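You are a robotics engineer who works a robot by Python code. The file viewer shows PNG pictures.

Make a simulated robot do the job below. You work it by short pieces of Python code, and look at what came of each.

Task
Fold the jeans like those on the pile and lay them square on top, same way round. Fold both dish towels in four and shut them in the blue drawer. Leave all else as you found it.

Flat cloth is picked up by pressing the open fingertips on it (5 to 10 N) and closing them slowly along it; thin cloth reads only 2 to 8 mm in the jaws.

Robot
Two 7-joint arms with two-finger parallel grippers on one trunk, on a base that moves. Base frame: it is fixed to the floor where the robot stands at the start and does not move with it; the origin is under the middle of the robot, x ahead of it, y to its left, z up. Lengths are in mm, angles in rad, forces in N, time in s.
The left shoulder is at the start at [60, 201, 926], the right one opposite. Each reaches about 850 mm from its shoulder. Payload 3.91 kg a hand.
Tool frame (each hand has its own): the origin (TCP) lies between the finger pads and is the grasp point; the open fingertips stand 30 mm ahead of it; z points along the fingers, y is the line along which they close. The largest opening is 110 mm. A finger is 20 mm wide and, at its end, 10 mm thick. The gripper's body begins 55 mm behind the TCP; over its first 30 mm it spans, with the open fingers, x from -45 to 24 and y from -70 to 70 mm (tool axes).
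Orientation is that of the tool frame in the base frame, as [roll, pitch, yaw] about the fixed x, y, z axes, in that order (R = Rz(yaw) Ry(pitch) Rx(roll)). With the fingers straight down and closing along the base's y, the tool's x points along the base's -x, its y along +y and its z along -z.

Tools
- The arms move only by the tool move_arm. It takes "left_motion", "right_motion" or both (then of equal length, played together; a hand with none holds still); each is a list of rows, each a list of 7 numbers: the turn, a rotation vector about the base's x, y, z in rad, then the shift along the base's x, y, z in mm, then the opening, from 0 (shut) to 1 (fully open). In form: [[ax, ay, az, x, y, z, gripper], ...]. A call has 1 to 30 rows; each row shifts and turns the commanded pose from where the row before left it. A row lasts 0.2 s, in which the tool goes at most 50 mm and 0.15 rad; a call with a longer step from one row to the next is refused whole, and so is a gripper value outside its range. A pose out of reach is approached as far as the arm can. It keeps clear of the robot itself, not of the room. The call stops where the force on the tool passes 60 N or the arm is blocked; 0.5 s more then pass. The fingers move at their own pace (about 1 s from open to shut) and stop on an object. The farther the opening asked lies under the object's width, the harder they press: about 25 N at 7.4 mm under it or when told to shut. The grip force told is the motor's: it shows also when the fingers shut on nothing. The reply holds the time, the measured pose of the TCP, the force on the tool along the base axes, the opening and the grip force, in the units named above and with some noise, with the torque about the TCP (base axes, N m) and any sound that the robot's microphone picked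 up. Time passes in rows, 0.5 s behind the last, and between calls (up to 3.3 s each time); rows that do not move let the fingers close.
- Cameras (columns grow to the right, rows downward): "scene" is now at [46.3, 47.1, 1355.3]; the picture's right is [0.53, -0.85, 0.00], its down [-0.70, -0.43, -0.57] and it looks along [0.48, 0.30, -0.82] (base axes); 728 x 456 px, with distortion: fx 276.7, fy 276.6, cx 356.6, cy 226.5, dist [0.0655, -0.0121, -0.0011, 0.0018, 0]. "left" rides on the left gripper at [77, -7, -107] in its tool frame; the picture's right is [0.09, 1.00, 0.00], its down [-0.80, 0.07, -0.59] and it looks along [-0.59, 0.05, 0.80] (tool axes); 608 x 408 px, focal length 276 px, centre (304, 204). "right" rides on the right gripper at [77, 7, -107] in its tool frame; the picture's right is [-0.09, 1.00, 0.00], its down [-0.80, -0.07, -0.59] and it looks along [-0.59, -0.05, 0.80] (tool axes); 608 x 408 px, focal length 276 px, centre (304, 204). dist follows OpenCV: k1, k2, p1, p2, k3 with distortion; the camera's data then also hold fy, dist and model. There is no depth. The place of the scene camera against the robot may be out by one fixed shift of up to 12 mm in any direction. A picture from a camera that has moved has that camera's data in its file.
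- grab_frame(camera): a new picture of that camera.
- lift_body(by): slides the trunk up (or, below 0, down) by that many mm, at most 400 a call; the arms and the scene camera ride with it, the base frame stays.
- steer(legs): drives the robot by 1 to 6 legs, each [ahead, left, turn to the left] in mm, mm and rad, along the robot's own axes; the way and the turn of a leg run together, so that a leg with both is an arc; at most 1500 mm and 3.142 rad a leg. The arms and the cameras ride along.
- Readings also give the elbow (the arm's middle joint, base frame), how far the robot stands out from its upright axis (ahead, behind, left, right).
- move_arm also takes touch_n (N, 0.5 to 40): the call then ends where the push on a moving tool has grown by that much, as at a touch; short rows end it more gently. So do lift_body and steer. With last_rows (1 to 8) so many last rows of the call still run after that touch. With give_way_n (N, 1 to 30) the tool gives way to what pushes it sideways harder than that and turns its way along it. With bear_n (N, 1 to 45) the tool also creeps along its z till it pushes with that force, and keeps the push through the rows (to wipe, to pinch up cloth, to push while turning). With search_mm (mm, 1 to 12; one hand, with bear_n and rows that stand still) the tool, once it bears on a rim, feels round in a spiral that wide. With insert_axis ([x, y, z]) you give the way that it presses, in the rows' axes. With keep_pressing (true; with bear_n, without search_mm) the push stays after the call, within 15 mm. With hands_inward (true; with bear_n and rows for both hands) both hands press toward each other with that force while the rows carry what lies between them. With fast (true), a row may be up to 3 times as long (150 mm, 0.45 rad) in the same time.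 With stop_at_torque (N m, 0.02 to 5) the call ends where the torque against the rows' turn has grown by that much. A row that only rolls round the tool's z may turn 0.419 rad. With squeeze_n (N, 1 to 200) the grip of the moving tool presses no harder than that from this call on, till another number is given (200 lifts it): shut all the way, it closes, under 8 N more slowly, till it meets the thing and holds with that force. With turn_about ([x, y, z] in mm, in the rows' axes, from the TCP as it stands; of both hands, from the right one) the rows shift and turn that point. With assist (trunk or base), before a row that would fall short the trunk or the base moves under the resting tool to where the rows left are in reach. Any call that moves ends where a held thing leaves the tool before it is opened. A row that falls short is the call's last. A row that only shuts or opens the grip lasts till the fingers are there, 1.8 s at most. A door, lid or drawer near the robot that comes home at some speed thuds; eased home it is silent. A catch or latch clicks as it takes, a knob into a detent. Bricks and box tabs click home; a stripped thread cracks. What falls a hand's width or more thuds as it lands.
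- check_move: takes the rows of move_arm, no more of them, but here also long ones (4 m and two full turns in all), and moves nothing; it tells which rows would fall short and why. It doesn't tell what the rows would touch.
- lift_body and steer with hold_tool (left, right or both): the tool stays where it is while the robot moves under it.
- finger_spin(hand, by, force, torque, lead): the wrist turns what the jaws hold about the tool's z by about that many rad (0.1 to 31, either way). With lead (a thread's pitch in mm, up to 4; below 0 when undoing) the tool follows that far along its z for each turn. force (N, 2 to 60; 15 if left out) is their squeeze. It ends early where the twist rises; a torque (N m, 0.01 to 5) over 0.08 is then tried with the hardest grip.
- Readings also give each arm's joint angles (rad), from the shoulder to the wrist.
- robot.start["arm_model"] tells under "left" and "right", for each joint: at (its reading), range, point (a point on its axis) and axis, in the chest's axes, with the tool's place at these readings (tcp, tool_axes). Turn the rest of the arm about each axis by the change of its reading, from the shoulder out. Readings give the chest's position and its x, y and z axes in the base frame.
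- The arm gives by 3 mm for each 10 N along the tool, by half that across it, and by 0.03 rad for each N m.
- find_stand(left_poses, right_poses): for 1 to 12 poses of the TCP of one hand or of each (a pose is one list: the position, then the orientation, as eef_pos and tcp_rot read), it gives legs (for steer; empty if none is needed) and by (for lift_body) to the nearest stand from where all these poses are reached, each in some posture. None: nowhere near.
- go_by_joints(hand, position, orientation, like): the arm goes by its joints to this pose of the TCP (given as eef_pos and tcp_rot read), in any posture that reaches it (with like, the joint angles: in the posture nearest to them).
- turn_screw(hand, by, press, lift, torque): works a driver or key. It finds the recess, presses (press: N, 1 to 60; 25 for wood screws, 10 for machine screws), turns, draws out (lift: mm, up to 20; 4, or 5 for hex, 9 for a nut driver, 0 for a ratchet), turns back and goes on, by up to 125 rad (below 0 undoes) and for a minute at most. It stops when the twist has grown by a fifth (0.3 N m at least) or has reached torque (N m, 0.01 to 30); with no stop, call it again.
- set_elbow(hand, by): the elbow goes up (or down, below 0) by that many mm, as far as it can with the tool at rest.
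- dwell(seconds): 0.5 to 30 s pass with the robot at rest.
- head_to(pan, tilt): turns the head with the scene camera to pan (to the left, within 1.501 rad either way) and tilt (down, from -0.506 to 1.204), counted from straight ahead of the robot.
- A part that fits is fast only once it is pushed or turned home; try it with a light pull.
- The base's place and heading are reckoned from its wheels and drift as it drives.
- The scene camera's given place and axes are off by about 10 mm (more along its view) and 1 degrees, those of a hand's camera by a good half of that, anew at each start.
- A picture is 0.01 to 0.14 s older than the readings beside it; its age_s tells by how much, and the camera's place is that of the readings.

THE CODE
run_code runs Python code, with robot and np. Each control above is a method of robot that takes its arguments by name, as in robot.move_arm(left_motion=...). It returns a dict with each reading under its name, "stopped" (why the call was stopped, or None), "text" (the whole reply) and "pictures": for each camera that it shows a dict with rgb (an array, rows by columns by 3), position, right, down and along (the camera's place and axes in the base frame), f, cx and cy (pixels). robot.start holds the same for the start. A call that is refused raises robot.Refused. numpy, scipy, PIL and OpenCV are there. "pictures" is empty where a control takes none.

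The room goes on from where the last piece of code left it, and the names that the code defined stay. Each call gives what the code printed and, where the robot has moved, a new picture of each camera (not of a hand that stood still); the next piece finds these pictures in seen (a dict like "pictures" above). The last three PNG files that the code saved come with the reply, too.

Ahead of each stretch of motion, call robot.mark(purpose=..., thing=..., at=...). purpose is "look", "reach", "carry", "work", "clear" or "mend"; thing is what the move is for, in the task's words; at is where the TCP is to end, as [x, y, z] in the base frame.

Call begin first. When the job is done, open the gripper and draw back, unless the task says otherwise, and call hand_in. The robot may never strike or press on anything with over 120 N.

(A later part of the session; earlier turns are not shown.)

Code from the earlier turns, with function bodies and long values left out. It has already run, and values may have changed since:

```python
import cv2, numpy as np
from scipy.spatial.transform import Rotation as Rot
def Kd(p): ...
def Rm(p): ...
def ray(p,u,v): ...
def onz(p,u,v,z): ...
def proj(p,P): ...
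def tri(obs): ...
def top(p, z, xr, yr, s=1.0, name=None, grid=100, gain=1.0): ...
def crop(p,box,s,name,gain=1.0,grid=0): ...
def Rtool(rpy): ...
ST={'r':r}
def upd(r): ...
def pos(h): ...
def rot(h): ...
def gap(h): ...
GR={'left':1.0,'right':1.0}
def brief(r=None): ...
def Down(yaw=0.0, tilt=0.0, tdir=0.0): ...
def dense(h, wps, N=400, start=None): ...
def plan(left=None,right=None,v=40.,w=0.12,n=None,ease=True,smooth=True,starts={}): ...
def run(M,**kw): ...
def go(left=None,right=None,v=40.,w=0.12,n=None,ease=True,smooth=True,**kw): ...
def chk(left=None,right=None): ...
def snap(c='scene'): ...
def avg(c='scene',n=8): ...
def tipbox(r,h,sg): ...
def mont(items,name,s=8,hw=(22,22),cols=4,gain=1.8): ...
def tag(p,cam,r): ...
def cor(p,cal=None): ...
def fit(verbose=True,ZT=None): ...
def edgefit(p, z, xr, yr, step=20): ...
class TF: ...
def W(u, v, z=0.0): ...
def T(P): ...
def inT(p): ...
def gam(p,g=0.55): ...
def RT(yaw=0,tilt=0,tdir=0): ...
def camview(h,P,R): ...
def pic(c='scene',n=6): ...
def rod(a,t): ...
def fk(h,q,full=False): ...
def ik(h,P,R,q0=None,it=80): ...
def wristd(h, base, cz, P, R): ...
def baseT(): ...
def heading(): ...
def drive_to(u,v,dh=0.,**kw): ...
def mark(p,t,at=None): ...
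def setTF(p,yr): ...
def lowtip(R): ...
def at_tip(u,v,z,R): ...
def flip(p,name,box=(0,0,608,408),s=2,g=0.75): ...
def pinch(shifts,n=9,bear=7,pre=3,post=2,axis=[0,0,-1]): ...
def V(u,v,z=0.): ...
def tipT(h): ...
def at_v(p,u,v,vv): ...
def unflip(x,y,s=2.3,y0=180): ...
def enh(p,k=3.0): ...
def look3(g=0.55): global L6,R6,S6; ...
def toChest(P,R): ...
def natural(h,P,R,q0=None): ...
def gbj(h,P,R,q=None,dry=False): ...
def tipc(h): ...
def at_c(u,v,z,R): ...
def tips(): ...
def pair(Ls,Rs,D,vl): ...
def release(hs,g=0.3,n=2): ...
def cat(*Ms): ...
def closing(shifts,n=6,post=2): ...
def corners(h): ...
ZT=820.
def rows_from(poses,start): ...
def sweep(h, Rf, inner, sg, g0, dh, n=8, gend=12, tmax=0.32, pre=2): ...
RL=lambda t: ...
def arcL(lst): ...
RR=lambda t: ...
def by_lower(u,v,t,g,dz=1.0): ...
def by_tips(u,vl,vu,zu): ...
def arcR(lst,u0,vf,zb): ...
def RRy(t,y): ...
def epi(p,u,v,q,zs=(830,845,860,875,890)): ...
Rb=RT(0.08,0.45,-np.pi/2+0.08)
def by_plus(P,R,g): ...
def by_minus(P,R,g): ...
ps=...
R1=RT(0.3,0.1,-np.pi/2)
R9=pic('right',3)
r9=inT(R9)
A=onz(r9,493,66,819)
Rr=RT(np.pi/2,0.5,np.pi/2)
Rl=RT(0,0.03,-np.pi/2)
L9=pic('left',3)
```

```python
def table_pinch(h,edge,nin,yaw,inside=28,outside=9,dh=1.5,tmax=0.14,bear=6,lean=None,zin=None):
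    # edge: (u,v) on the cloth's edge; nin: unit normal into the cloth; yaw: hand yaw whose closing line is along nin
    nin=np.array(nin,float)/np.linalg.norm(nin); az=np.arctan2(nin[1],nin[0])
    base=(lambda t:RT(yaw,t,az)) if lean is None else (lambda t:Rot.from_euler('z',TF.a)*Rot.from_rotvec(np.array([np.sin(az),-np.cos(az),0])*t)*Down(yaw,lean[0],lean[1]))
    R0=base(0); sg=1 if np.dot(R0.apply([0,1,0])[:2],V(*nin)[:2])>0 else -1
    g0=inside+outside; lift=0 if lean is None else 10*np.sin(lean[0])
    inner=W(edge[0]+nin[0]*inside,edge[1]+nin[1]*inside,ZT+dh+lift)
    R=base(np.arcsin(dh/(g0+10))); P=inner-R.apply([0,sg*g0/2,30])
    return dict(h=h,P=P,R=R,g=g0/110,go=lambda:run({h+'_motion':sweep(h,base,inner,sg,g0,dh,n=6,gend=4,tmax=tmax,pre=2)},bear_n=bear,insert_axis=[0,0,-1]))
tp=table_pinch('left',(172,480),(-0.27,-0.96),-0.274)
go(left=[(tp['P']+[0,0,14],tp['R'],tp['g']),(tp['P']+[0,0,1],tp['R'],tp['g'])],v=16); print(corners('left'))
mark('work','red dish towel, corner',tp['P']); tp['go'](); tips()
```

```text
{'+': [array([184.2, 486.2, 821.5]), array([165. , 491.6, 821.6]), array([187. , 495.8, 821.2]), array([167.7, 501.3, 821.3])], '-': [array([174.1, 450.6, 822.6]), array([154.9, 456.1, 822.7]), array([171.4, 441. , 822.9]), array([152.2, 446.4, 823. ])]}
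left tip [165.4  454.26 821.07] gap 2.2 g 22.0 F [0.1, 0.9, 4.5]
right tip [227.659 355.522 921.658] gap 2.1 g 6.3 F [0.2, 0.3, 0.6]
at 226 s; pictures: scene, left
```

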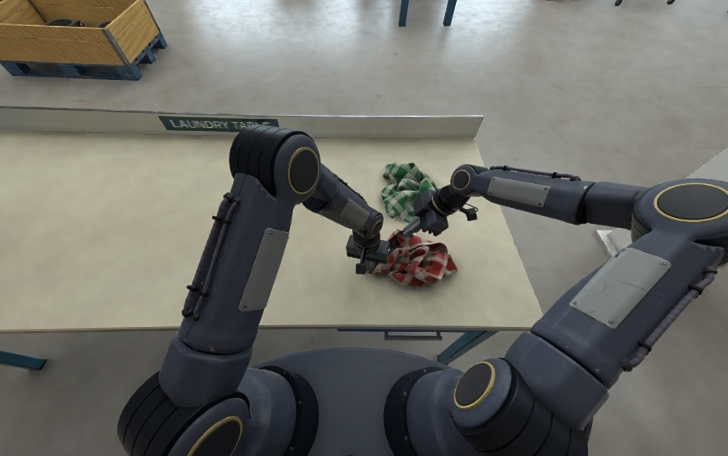

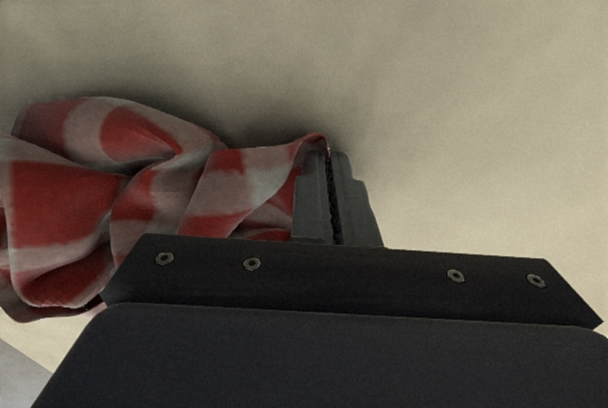

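```python
HL=lambda t=0.45,f=0.:Rot.from_euler('z',TF.a)*Rot.from_euler('y',-f)*Down(-np.pi/2,t,-np.pi/2)
HR=lambda t=0.45,f=0.:Rot.from_euler('z',TF.a)*Rot.from_euler('y',-f)*Down(np.pi/2,t,np.pi/2)
Ra=RT(-0.6,0.3,-np.pi/2)
Lw=[(at_c(165,470,860,rot('left')),rot('left'),0),(at_c(165,540,980,Ra),Ra,0),(at_c(165,630,1190,HL()),HL(),0)]
Rw=[(at_c(222,355,945,HR()),HR(),0),(at_c(195,360,1030,HR()),HR(),0),(at_c(165,400,1190,HR()),HR(),0)]
chk(left=Lw,right=Rw)
mark('work','red dish towel, spread it',Lw[-1][0])
go(left=Lw,right=Rw,v=32,w=0.12); tips()
S9=pic('scene',3); crop(gam(S9,0.8),(220,100,520,330),4,'a.png',gain=1.1,grid=20)
```

```text
every row is in reach
left tip [ 164.713  631.347 1187.948] gap 1.9 g 21.4 F [-0.3, -0.5, -1.3]
right tip [ 165.451  400.874 1189.887] gap 2.1 g 5.9 F [0.1, 0.2, 0.2]
at 230 s; pictures: scene, right, left, a.png
```

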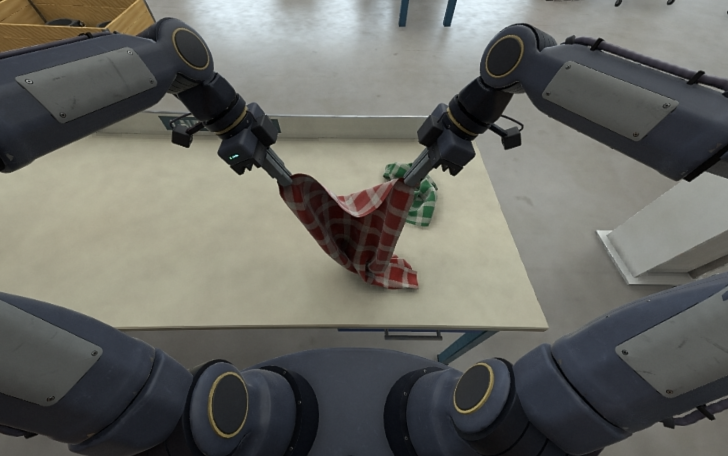

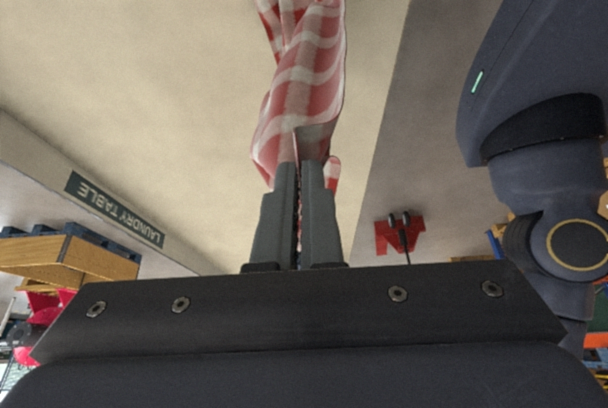

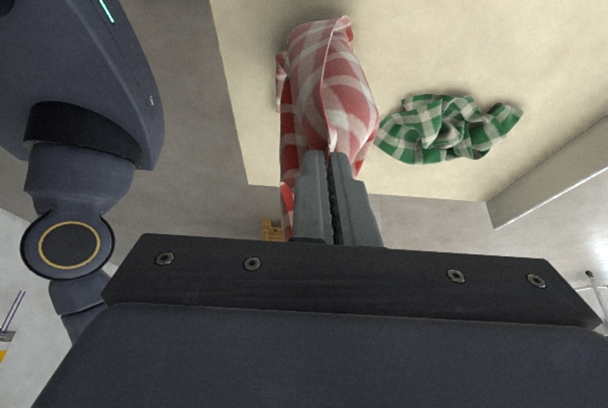

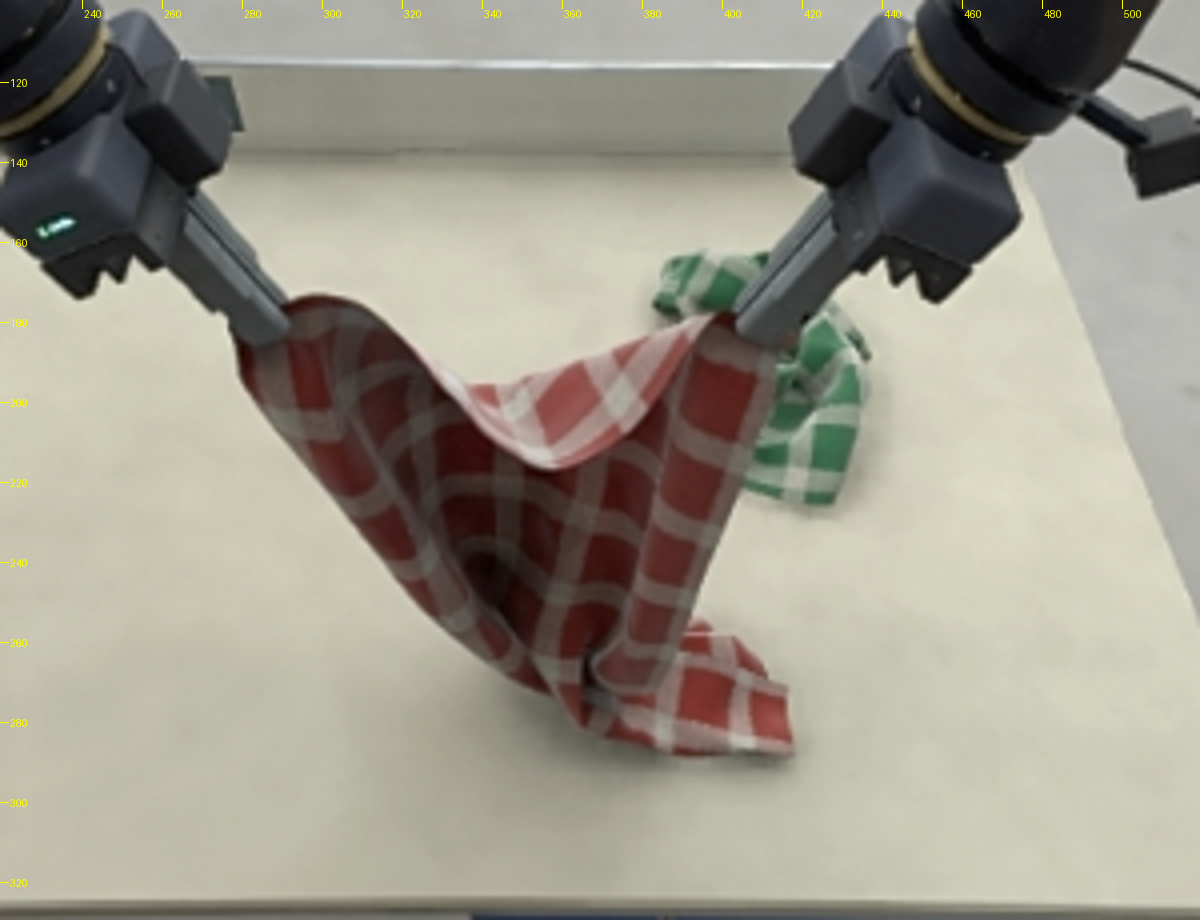

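```python
go(left=[(at_c(170,650,1400,HL()),HL(),0)],right=[(at_c(170,370,1400,HR()),HR(),0)],v=32); tips()
S9=pic('scene',3); crop(gam(S9,0.8),(160,20,560,330),3,'a.png',gain=1.1,grid=20)
```

```text
left tip [ 169.584  649.099 1400.348] gap 1.9 g 21.4 F [-0.3, -0.1, -1.1]
right tip [ 170.101  369.867 1399.787] gap 2.1 g 6.6 F [0.0, 0.1, -0.1]
at 233 s; pictures: scene, right, left, a.png
```

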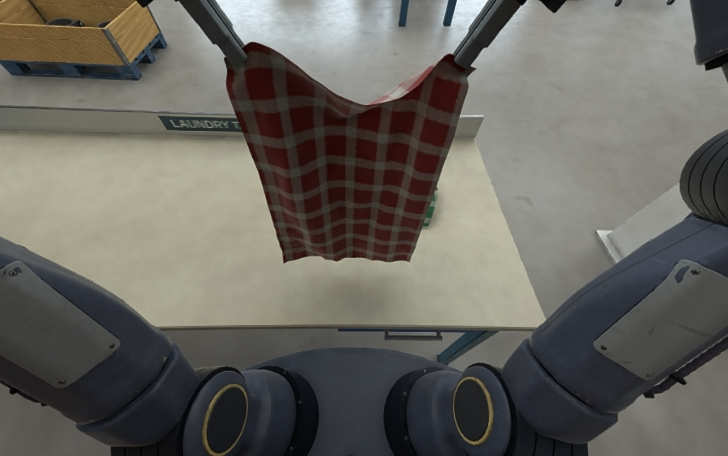

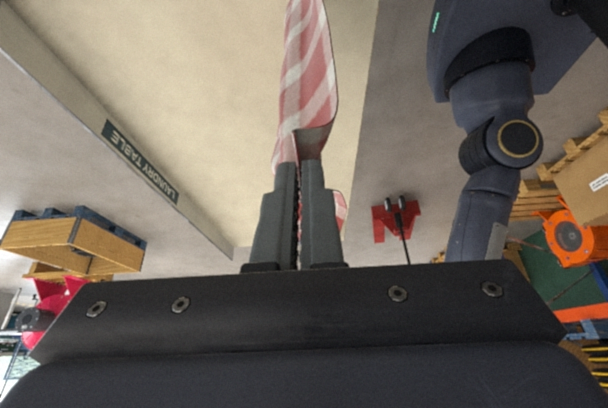

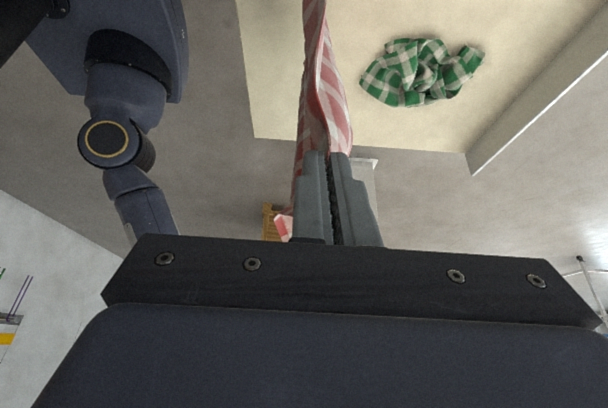

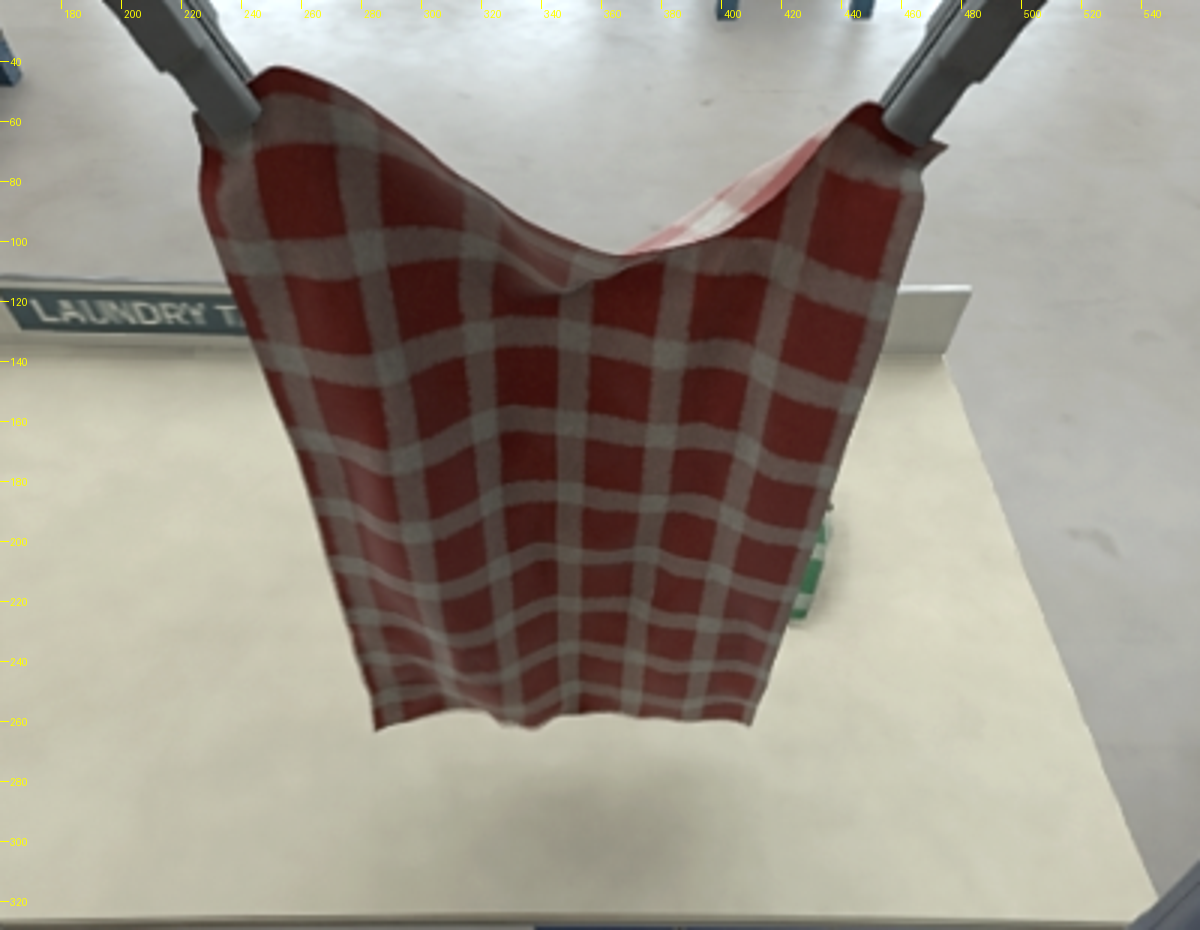

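```python
s9=inT(S9)
def at_u(p,u,v,uu):
    r=ray(p,u,v);o=p['position'];return o+r*(uu-o[0])/r[0]
print(at_u(s9,284.5,263,170),at_u(s9,409,261,170))
mark('carry','red dish towel')
drive_to(-235,730); print(baseT()); tips()
S9=pic('scene',3); setTF(S9,(250,1250)); b,_=baseT(); print(b)
VC=735
go(left=[(at_c(60,VC+151,1345,HL(.08)),HL(.08),0)],right=[(at_c(60,VC-151,1360,HR(.25)),HR(.25),0)],v=20,w=0.08); tips()
S9=pic('scene',3); crop(gam(S9,0.8),(160,20,560,380),2.6,'a.png',gain=1.1,grid=20)
```

```text
[170.    708.95  839.137] [170.    342.905 854.344]
(array([-231.901,  732.657,    0.   ]), np.float64(-0.006162166171544324))
left tip [ 203.623  874.643 1399.913] gap 1.9 g 21.6 F [-0.2, 0.0, -1.2]
right tip [ 203.435  595.08  1399.974] gap 2.1 g 5.6 F [0.1, 0.1, 0.0]
TF -0.04988263509935442 [423.397  20.      0.   ] 34 0.3439984678973566
[-231.518  732.667    0.   ]
left tip [  59.112  885.329 1345.106] gap 1.9 g 21.3 F [-0.3, 0.1, -1.0]
right tip [  59.372  583.785 1360.155] gap 2.1 g 6.1 F [0.1, 0.0, -0.1]
at 239 s; pictures: scene, right, left, a.png
```

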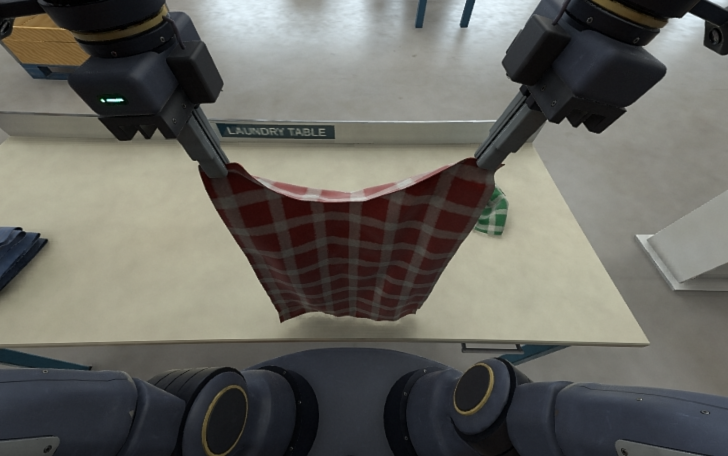

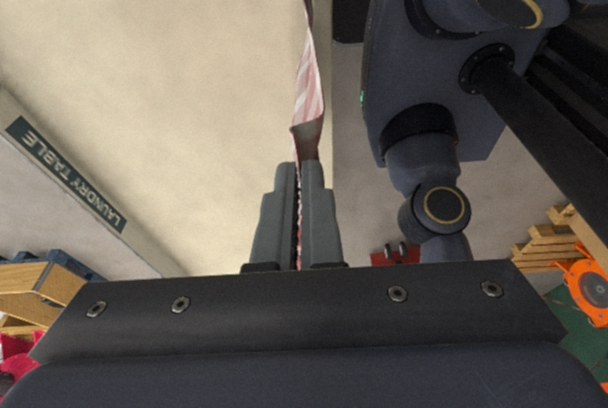

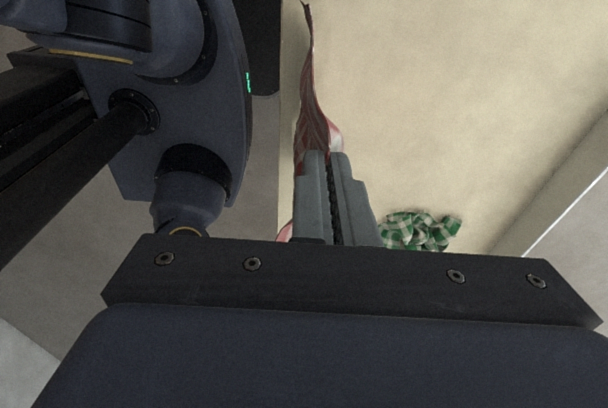

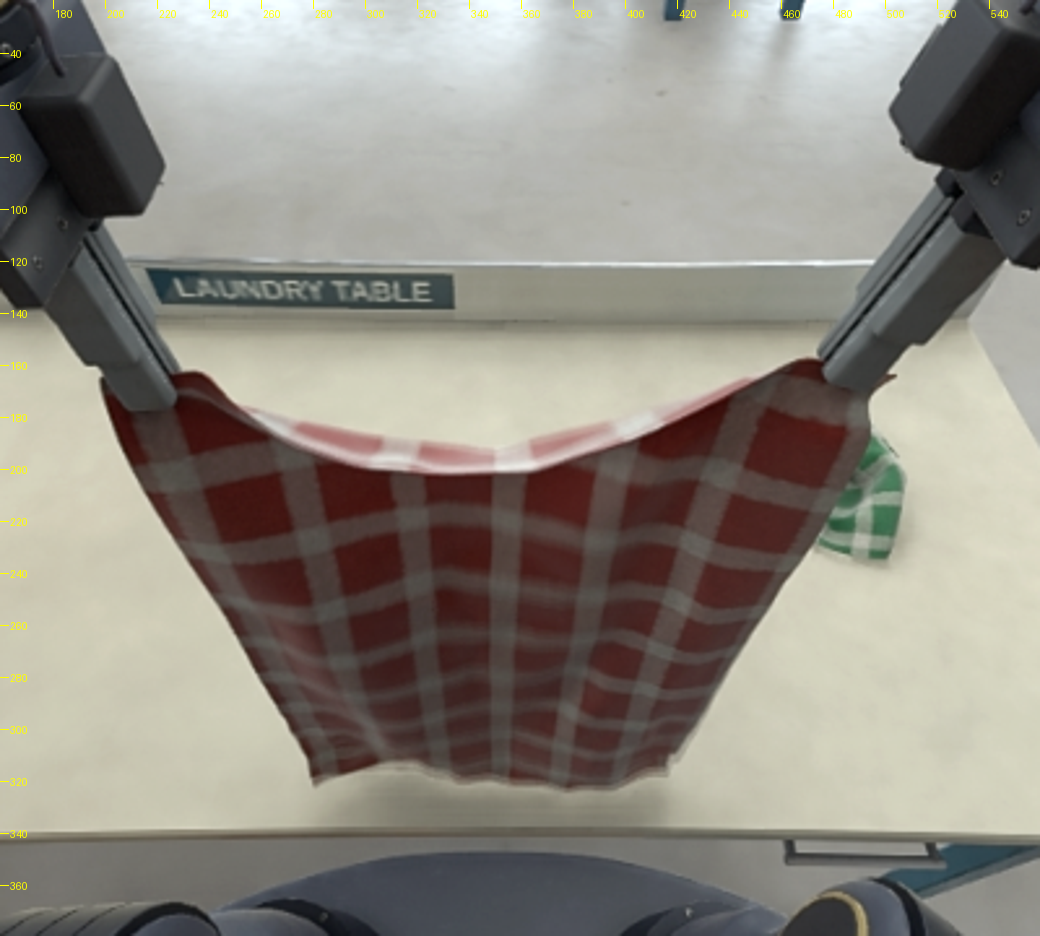

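```python
def both(lst,half,vc,dzr=15,tl=.08,tr=.25):
    Lw=[];Rw=[]
    for u,z,f in lst:
        a,b=HL(tl,f),HR(tr,f); k=np.clip((z-830)/250,0.15,1)
        Lw.append((at_c(u,vc+half,z,a),a,0)); Rw.append((at_c(u,vc-half,z+dzr*k,b),b,0))
    return Lw,Rw
Lw,Rw=both([(68,1318,0),(105,1278,0),(165,1235,0),(245,1180,0),(325,1125,0),(395,1075,0)],157,VC)
chk(left=Lw,right=Rw)
mark('work','red dish towel, first fold',Lw[-1][0])
go(left=Lw,right=Rw,v=27); tips()
S9=pic('scene',4); top(inT(gam(S9,0.8)),819,(-30,620),(400,1080),1.6,'a.png',gain=1.1,grid=50)
```

```text
every row is in reach
left tip [ 394.667  891.845 1074.284] gap 1.9 g 21.6 F [-0.3, 0.0, -0.7]
right tip [ 394.805  577.74  1088.989] gap 2.1 g 6.2 F [0.2, 0.5, 0.4]
at 245 s; pictures: scene, right, left, a.png
```

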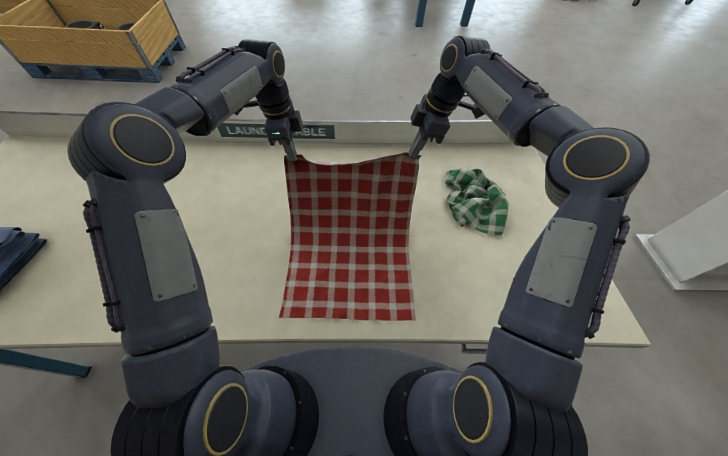

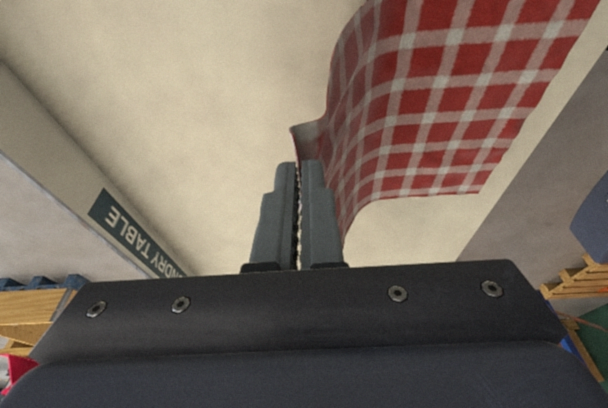

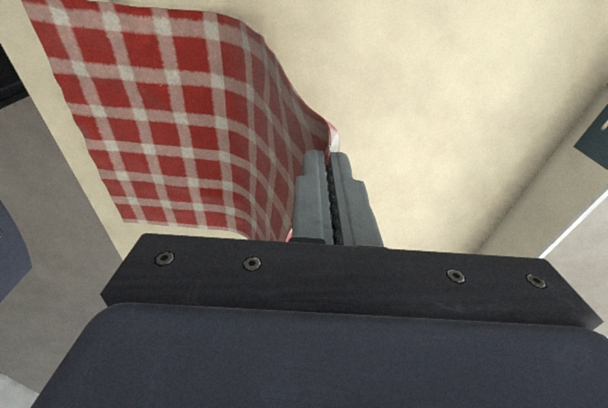

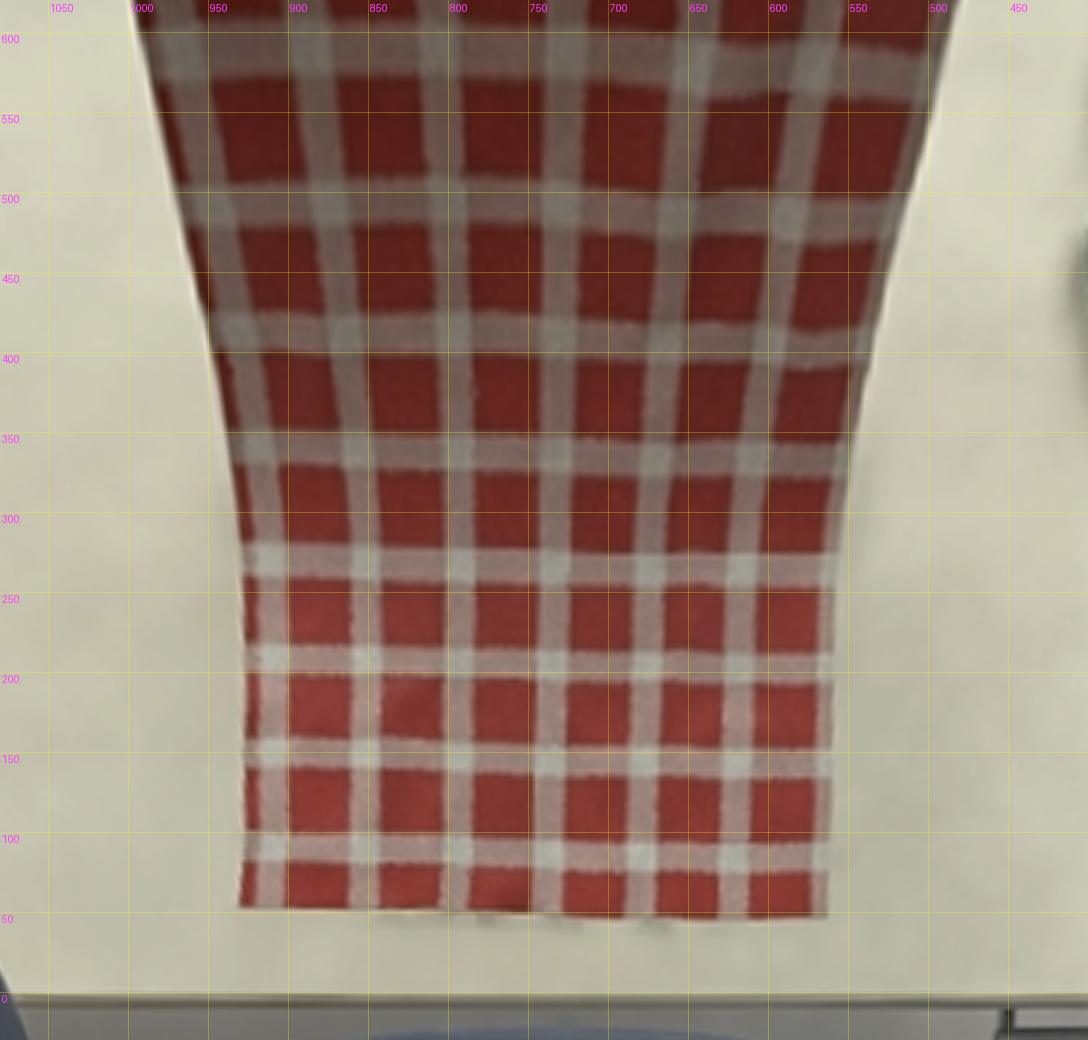

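```python
def pair2(lst,vl,vr,tl=.08,tr=.25):
    Lw=[];Rw=[]
    for ul,zl,ur,zr,f in lst:
        a,b=HL(tl,f),HR(tr,f); Lw.append((at_c(ul,vl,zl,a),a,0)); Rw.append((at_c(ur,vr,zr,b),b,0))
    return Lw,Rw
Lw,Rw=pair2([(300,1040,295,1056,.1),(200,1000,188,1016,.3),(125,940,106,950,.5),(95,885,74,890,.6)],910,590)
chk(left=Lw,right=Rw)
go(left=Lw,right=Rw,v=27); brief(); tips()
S9=pic('scene',4); crop(gam(S9,0.8),(230,220,480,350),5,'a.png',gain=1.1,grid=20)
```

```text
left hand would fall short: row 4 (row 4: joint 4 at its end (1 is at the shoulder); short by 18.0 mm and 0.035 rad; the last pose is in reach with the trunk moved by -150.0 mm; with assist the robot looks for a place from which the rows are in reach)
right hand would fall short: row 4 (row 4: joint 4 at its end (1 is at the shoulder); short by 48.0 mm and 0.07 rad; the last pose is in reach with the trunk moved by -200.0 mm; with assist the robot looks for a place from which the rows are in reach)
t 250.1 stopped: None | base [228.6, 763.3, -0.056] chest z 1144.6
  left [558.9, 927.8, 934.9] [2.581, 0.068, 1.478] F [-0.2, -0.3, -0.5] gap 1.9 g 21.3 elb [500.0, 1104.0, 1375.0]
  right [535.3, 597.4, 961.0] [-2.604, 0.218, -1.489] F [0.3, 0.8, 0.1] gap 2.1 g 5.8 elb [413.0, 345.0, 1367.0]
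  >> right hand out of reach, approached as far as the arm can row 16 (row 16: joint 4 at its end (1 is at the shoulder); short by 24.0 mm and 0.035 rad)
  >> left joints allow a turn about the tool's z of [4.014, -3.491]
  >> right joints allow a turn about the tool's z of [3.491, -4.014]
left tip [105.931 911.018 909.551] gap 1.9 g 21.3 F [-0.2, -0.3, -0.5]
right tip [ 97.471 589.803 935.842] gap 2.1 g 5.8 F [0.3, 0.8, 0.1]
at 250 s; pictures: scene, right, left, a.png
```

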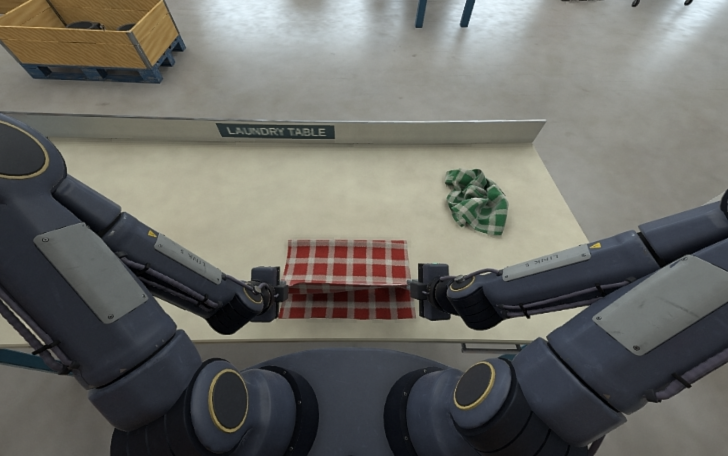

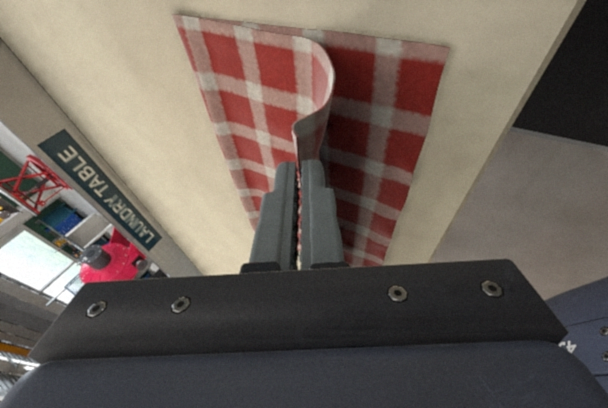

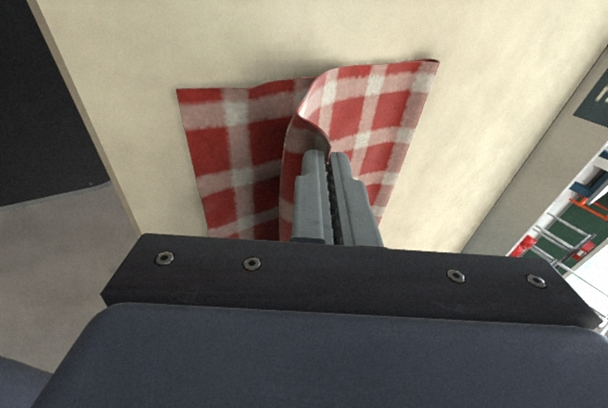

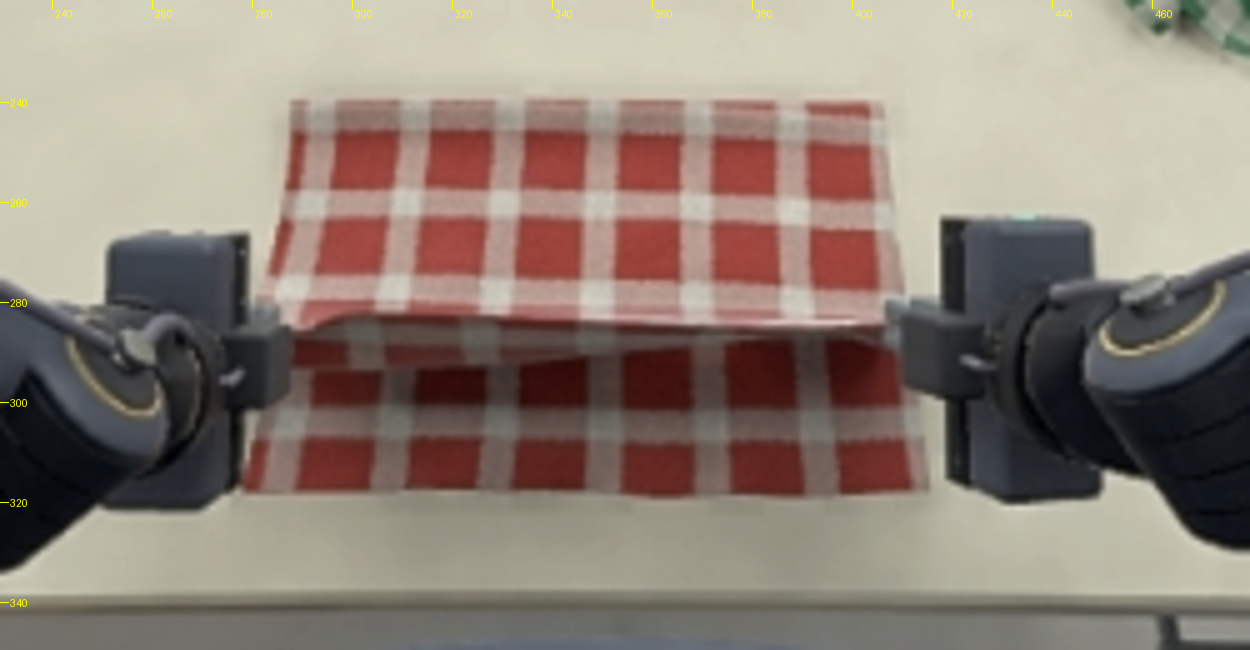

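```python
print(robot.check_move(left_motion=[[0,0,0,0,0,0,0]],right_motion=[[0,0,0,0,0,0,0]])['text'])
print(ST['r']['left_joint angles'],ST['r']['right_joint angles'])
Lw,Rw=pair2([(94,885,78,898,.36),(84,855,62,860,.3),(80,834,57,834,.3)],910,590)
chk(left=Lw,right=Rw)
print(onz(inT(S9),345,239.5,828))
```

```text
every row is in reach
[0.326, 0.651, 0.283, 2.662, -2.714, 0.812, 0.901] [0.667, 0.597, 0.709, 2.66, -2.525, 0.63, 0.635]
every row is in reach
[293.936 757.159 828.   ]
at 250 s; pictures: scene
```

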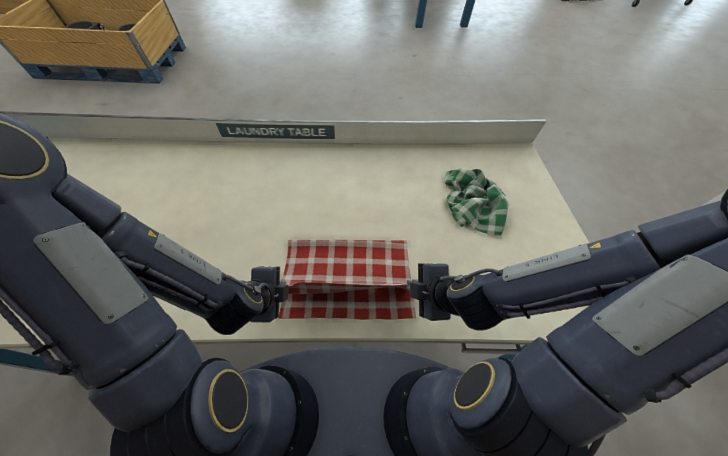

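```python
Lw,Rw=pair2([(190,985,180,1003,.3),(315,1040,310,1058,.1),(320,1020,315,1038,.1),(245,965,235,982,.15),(170,905,152,918,.25),(115,862,95,868,.3),(84,838,61,838,.32)],910,590)
chk(left=Lw,right=Rw)
```

```text
every row is in reach
at 250 s; pictures: scene
```

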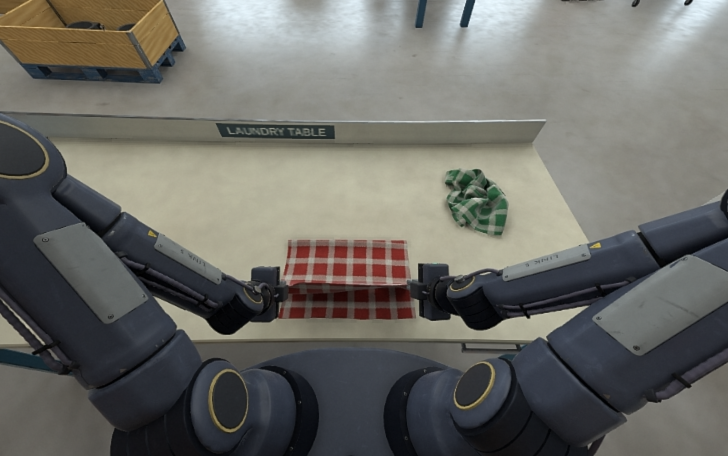

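```python
mark('mend','red dish towel, first fold',Lw[-1][0])
go(left=Lw[:2],right=Rw[:2],v=30); tips()
if not ST['r']['stopped']:
    go(left=Lw[2:],right=Rw[2:],v=26); brief(); tips()
S9=pic('scene',4); top(inT(gam(S9,0.8)),824,(-30,400),(480,1020),2.2,'a.png',gain=1.1,grid=50)
```

```text
left tip [ 315.659  909.095 1040.66 ] gap 1.9 g 21.4 F [-0.3, -0.3, -1.0]
right tip [ 310.067  590.101 1058.491] gap 2.1 g 6.2 F [-0.3, 0.1, 0.2]
t 257.5 stopped: None | base [228.6, 763.3, -0.056] chest z 1144.2
  left [543.3, 928.0, 866.8] [2.824, 0.07, 1.496] F [0.0, -0.4, -0.6] gap 1.9 g 21.5 elb [527.0, 799.0, 1332.0]
  right [504.9, 599.4, 865.6] [-2.813, 0.237, -1.541] F [0.0, 0.3, 0.4] gap 2.1 g 6.0 elb [489.0, 325.0, 1262.0]
  >> left joints allow a turn about the tool's z of [3.142, -0.873]
  >> right joints allow a turn about the tool's z of [0.524, -3.665]
left tip [ 83.795 910.623 838.37 ] gap 1.9 g 21.5 F [0.0, -0.4, -0.6]
right tip [ 61.631 590.159 837.999] gap 2.1 g 6.0 F [0.0, 0.3, 0.4]
at 258 s; pictures: scene, right, left, a.png
```

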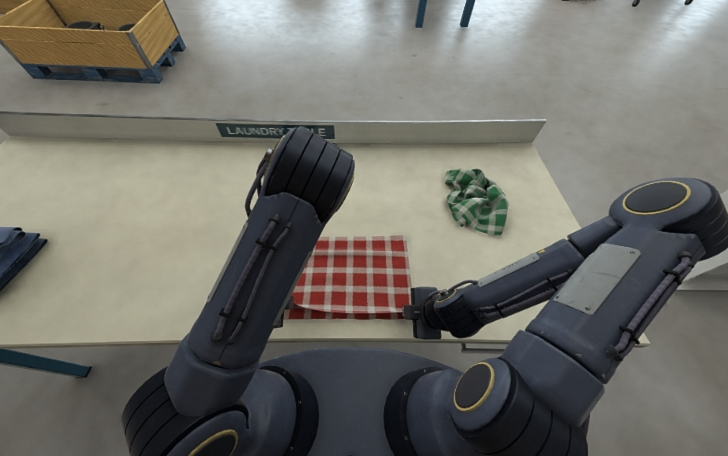

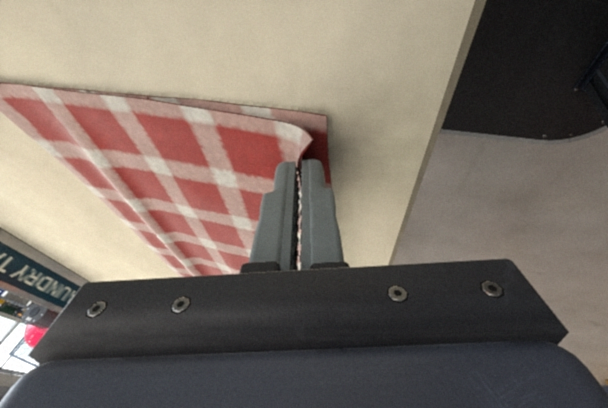

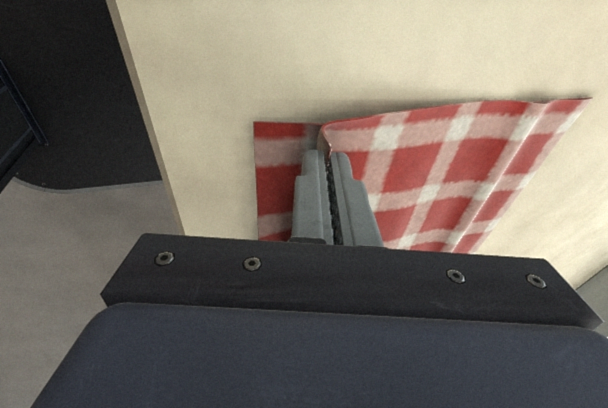

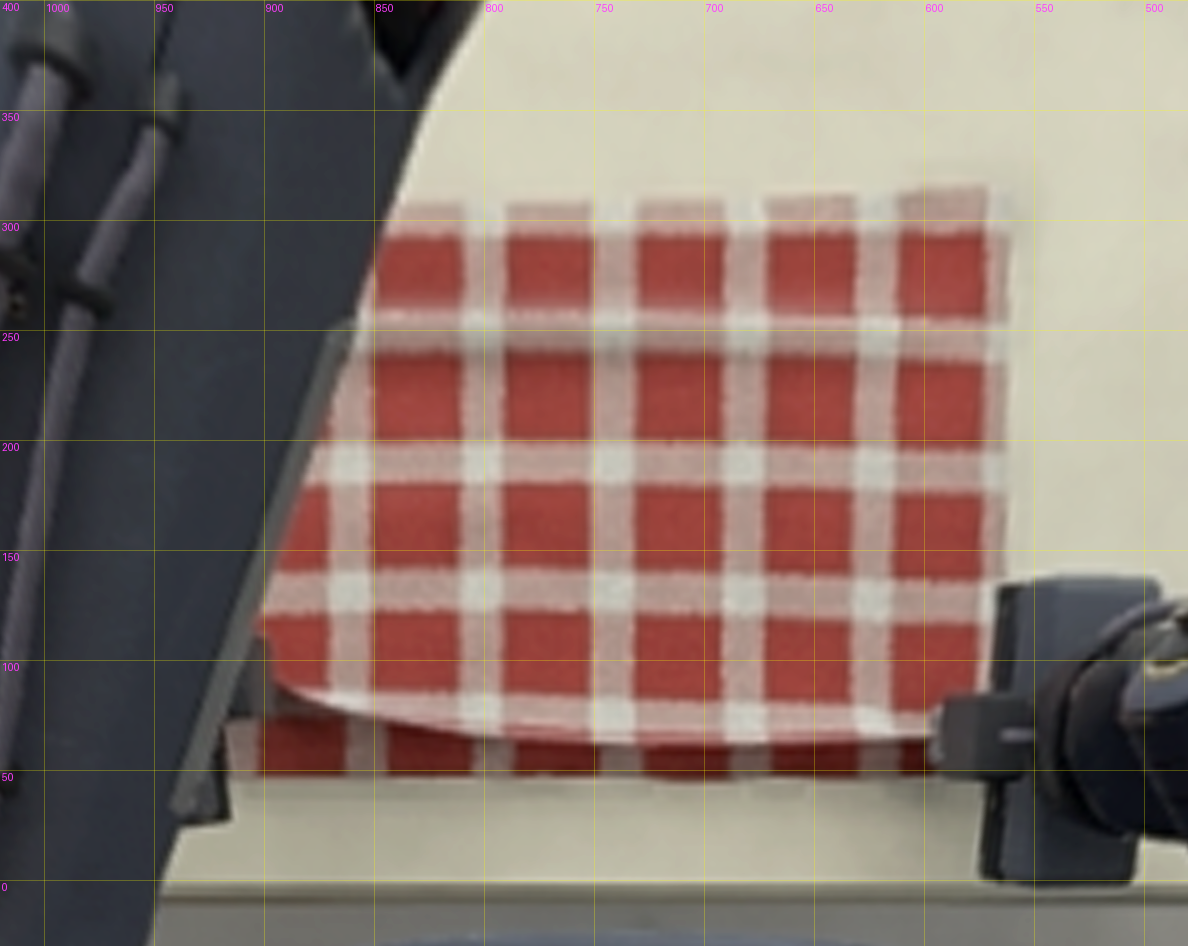

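```python
pl,pr=pos('left'),pos('right'); print(ST['r']['left_joint angles'],ST['r']['right_joint angles'])
mark('clear','red dish towel',pl+V(0,0,90))
M={'left_motion':[[0,0,0,*map(float,V(-6,0,-2)),0.],[0,0,0,0,0,0,0.12],[0,0,0,0,0,0,0.24],[0,0,0,*map(float,V(-8,0,12)),0.25],[0,0,0,*map(float,V(-4,0,25)),0.27]]}
M['right_motion']=[[0,0,0,*map(float,V(-4,0,-2)),0.]]+M['left_motion'][1:]
GR['left']=GR['right']=0.27
stl=(pl+V(-18,0,35),rot('left'),.27); str_=(pr+V(-16,0,35),rot('right'),.27)
M2=plan(left=[(at_c(120,960,925,HL(.1,0.05)),HL(.1,0.05),0.35)],right=[(at_c(110,560,925,HR(.15,0.05)),HR(.15,0.05),0.35)],starts={'left':stl,'right':str_},v=30)
run(cat(M,M2)); brief(); print(ST['r']['left_joint angles'],ST['r']['right_joint angles'])
S9=pic('scene',4); top(inT(gam(S9,0.8)),824,(-30,400),(480,1020),2.2,'a.png',gain=1.1,grid=50)
```

```text
[-0.71, 1.192, -0.855, 2.522, -0.625, -0.75, -0.705] [0.641, 0.984, 0.454, 2.567, -2.665, 0.754, 0.62]
t 261.4 stopped: None | base [228.6, 763.3, -0.056] chest z 1144.4
  left [589.2, 975.5, 954.5] [3.087, 0.096, 1.517] F [-0.5, -0.4, -0.7] gap 37.0 g 0.1 elb [464.0, 893.0, 1431.0]
  right [558.8, 569.8, 954.6] [-3.091, 0.15, -1.609] F [0.1, 0.0, 0.1] gap 37.1 g 0.0 elb [419.0, 399.0, 1406.0]
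  >> left joints allow a turn about the tool's z of [4.014, -2.793]
  >> right joints allow a turn about the tool's z of [5.76, -2.443]
[-0.737, 0.745, -1.103, 2.248, -2.271, -0.552, 0.604] [0.339, 0.496, 0.391, 2.286, -0.874, 0.506, -0.789]
at 261 s; pictures: scene, right, left, a.png
```

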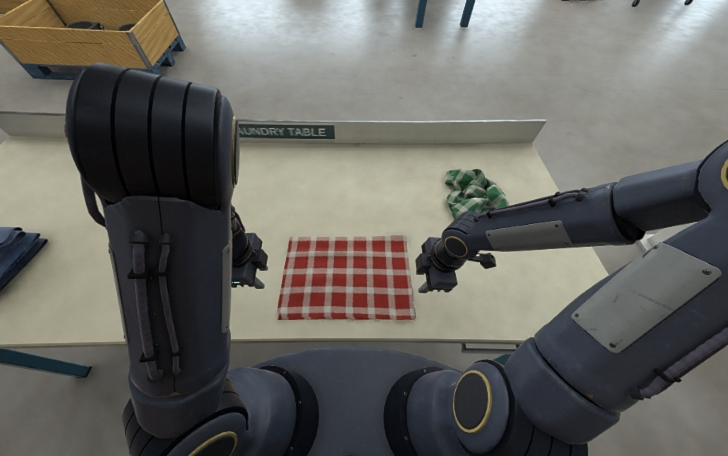

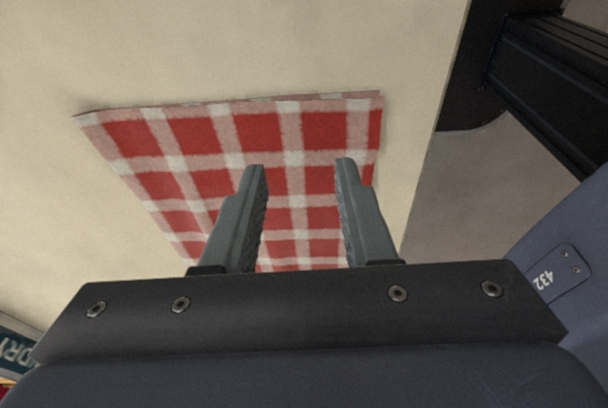

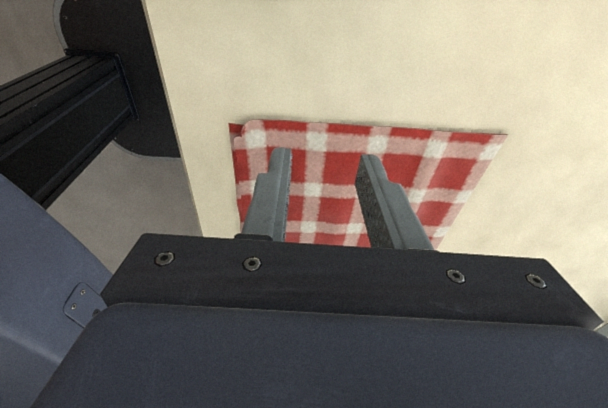

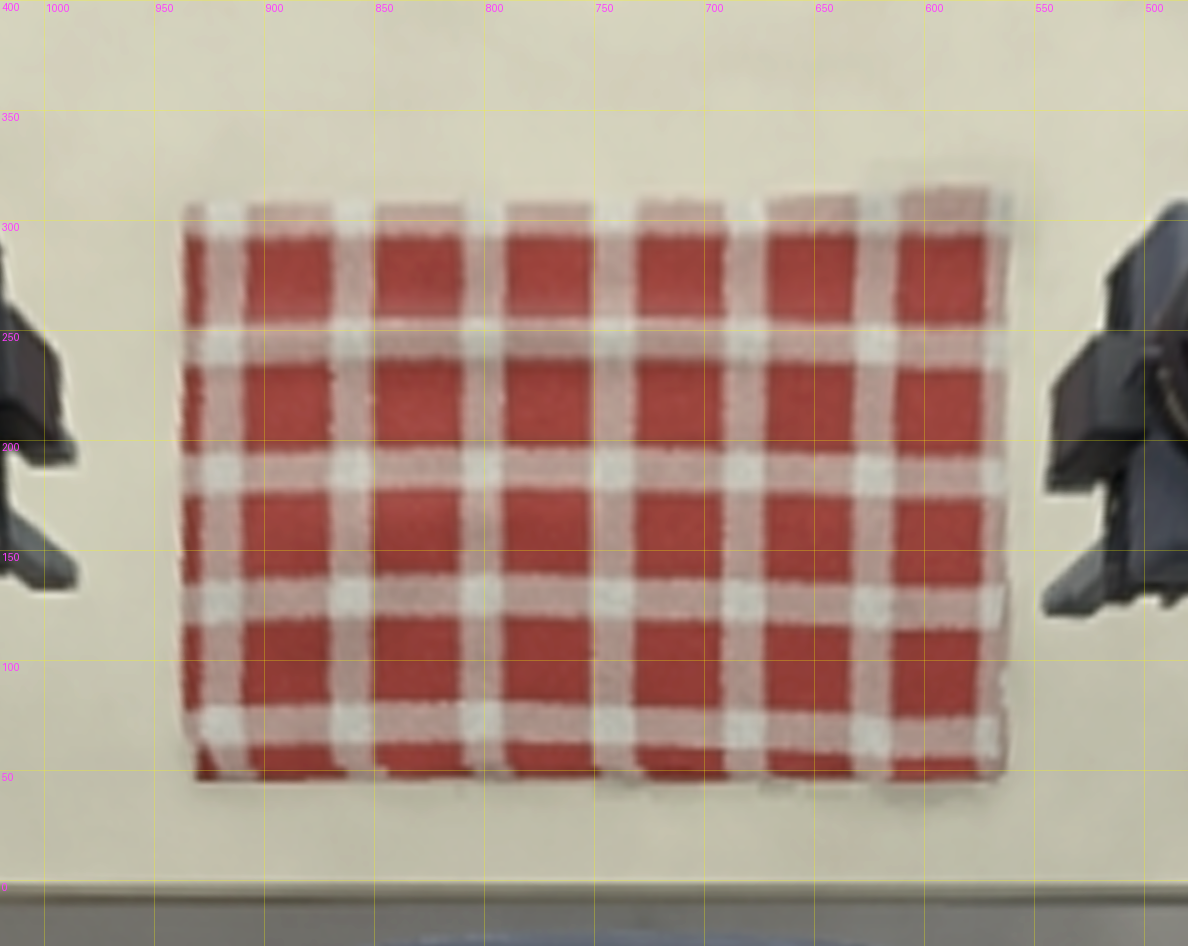

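```python
def armpts(h,q):
    C=np.array(ST['r']['chest axes']); p,Rt,pts,_=fk(h,q,True); o=np.array(ST['r']['chest position'])
    return np.array([T(o+C.T@x) for x in (pts[1],pts[3],pts[5],p)])
def armdist(ql,qr):
    def smp(a): return np.concatenate([np.linspace(a[i],a[i+1],12) for i in range(3)])
    A,B=smp(armpts('left',ql)),smp(armpts('right',qr)); return np.linalg.norm(A[:,None]-B[None],axis=2).min()
for v,z,t in [(575,880,.1),(590,822,.15),(750,935,0),(908,832,-.45)]:
    R=RR(t); ql=natural('left',at_c(68,v,z,R),R); qr=natural('right',at_c(288,v,z,R),R)
    print(v,ql,qr,armdist(ql,qr))
R=RR(.08); gbj('right',at_c(288,572,885,R),R,dry=True); gbj('left',at_c(68,572,885,R),R,dry=True)
top(inT(gam(pic('right',3),0.8)),822,(20,340),(520,700),3,'b.png',gain=1.1,grid=20)
```

```text
575 [-0.996  1.169 -0.047  1.608 -0.298  0.764  1.232] [-0.019  0.912  0.01   1.555 -0.398  0.721  0.327] 150.02023584569747
590 [-0.986  1.308 -0.074  1.585 -0.332  0.691  1.26 ] [ 0.012  1.048  0.001  1.521 -0.363  0.601  0.287] 149.60270199616514
750 [-0.754  0.691 -0.134  2.176 -0.391  0.524  1.01 ] [-0.427  1.041  0.023  1.327 -0.412  0.97   0.704] 171.1064082530412
Traceback (most recent call last):
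  File "code84", line 10, in <module>
    print(v,ql,qr,armdist(ql,qr))
                  ~~~~~~~^^^^^^^
  File "code84", line 7, in armdist
    A,B=smp(armpts('left',ql)),smp(armpts('right',qr)); return np.linalg.norm(A[:,None]-B[None],axis=2).min()
                                   ~~~~~~^^^^^^^^^^^^
  File "code84", line 3, in armpts
    C=np.array(ST['r']['chest axes']); p,Rt,pts,_=fk(h,q,True); o=np.array(ST['r']['chest position'])
                                                  ~~^^^^^^^^^^
  File "code14", line 10, in fk
    Ri=rod(a,q[i]-m['at'][i]); t=t+R@(p-Ri@p); R=R@Ri
             ~^^^
TypeError: 'NoneType' object is not subscriptable
at 261 s; pictures: none, as the robot has not moved
```

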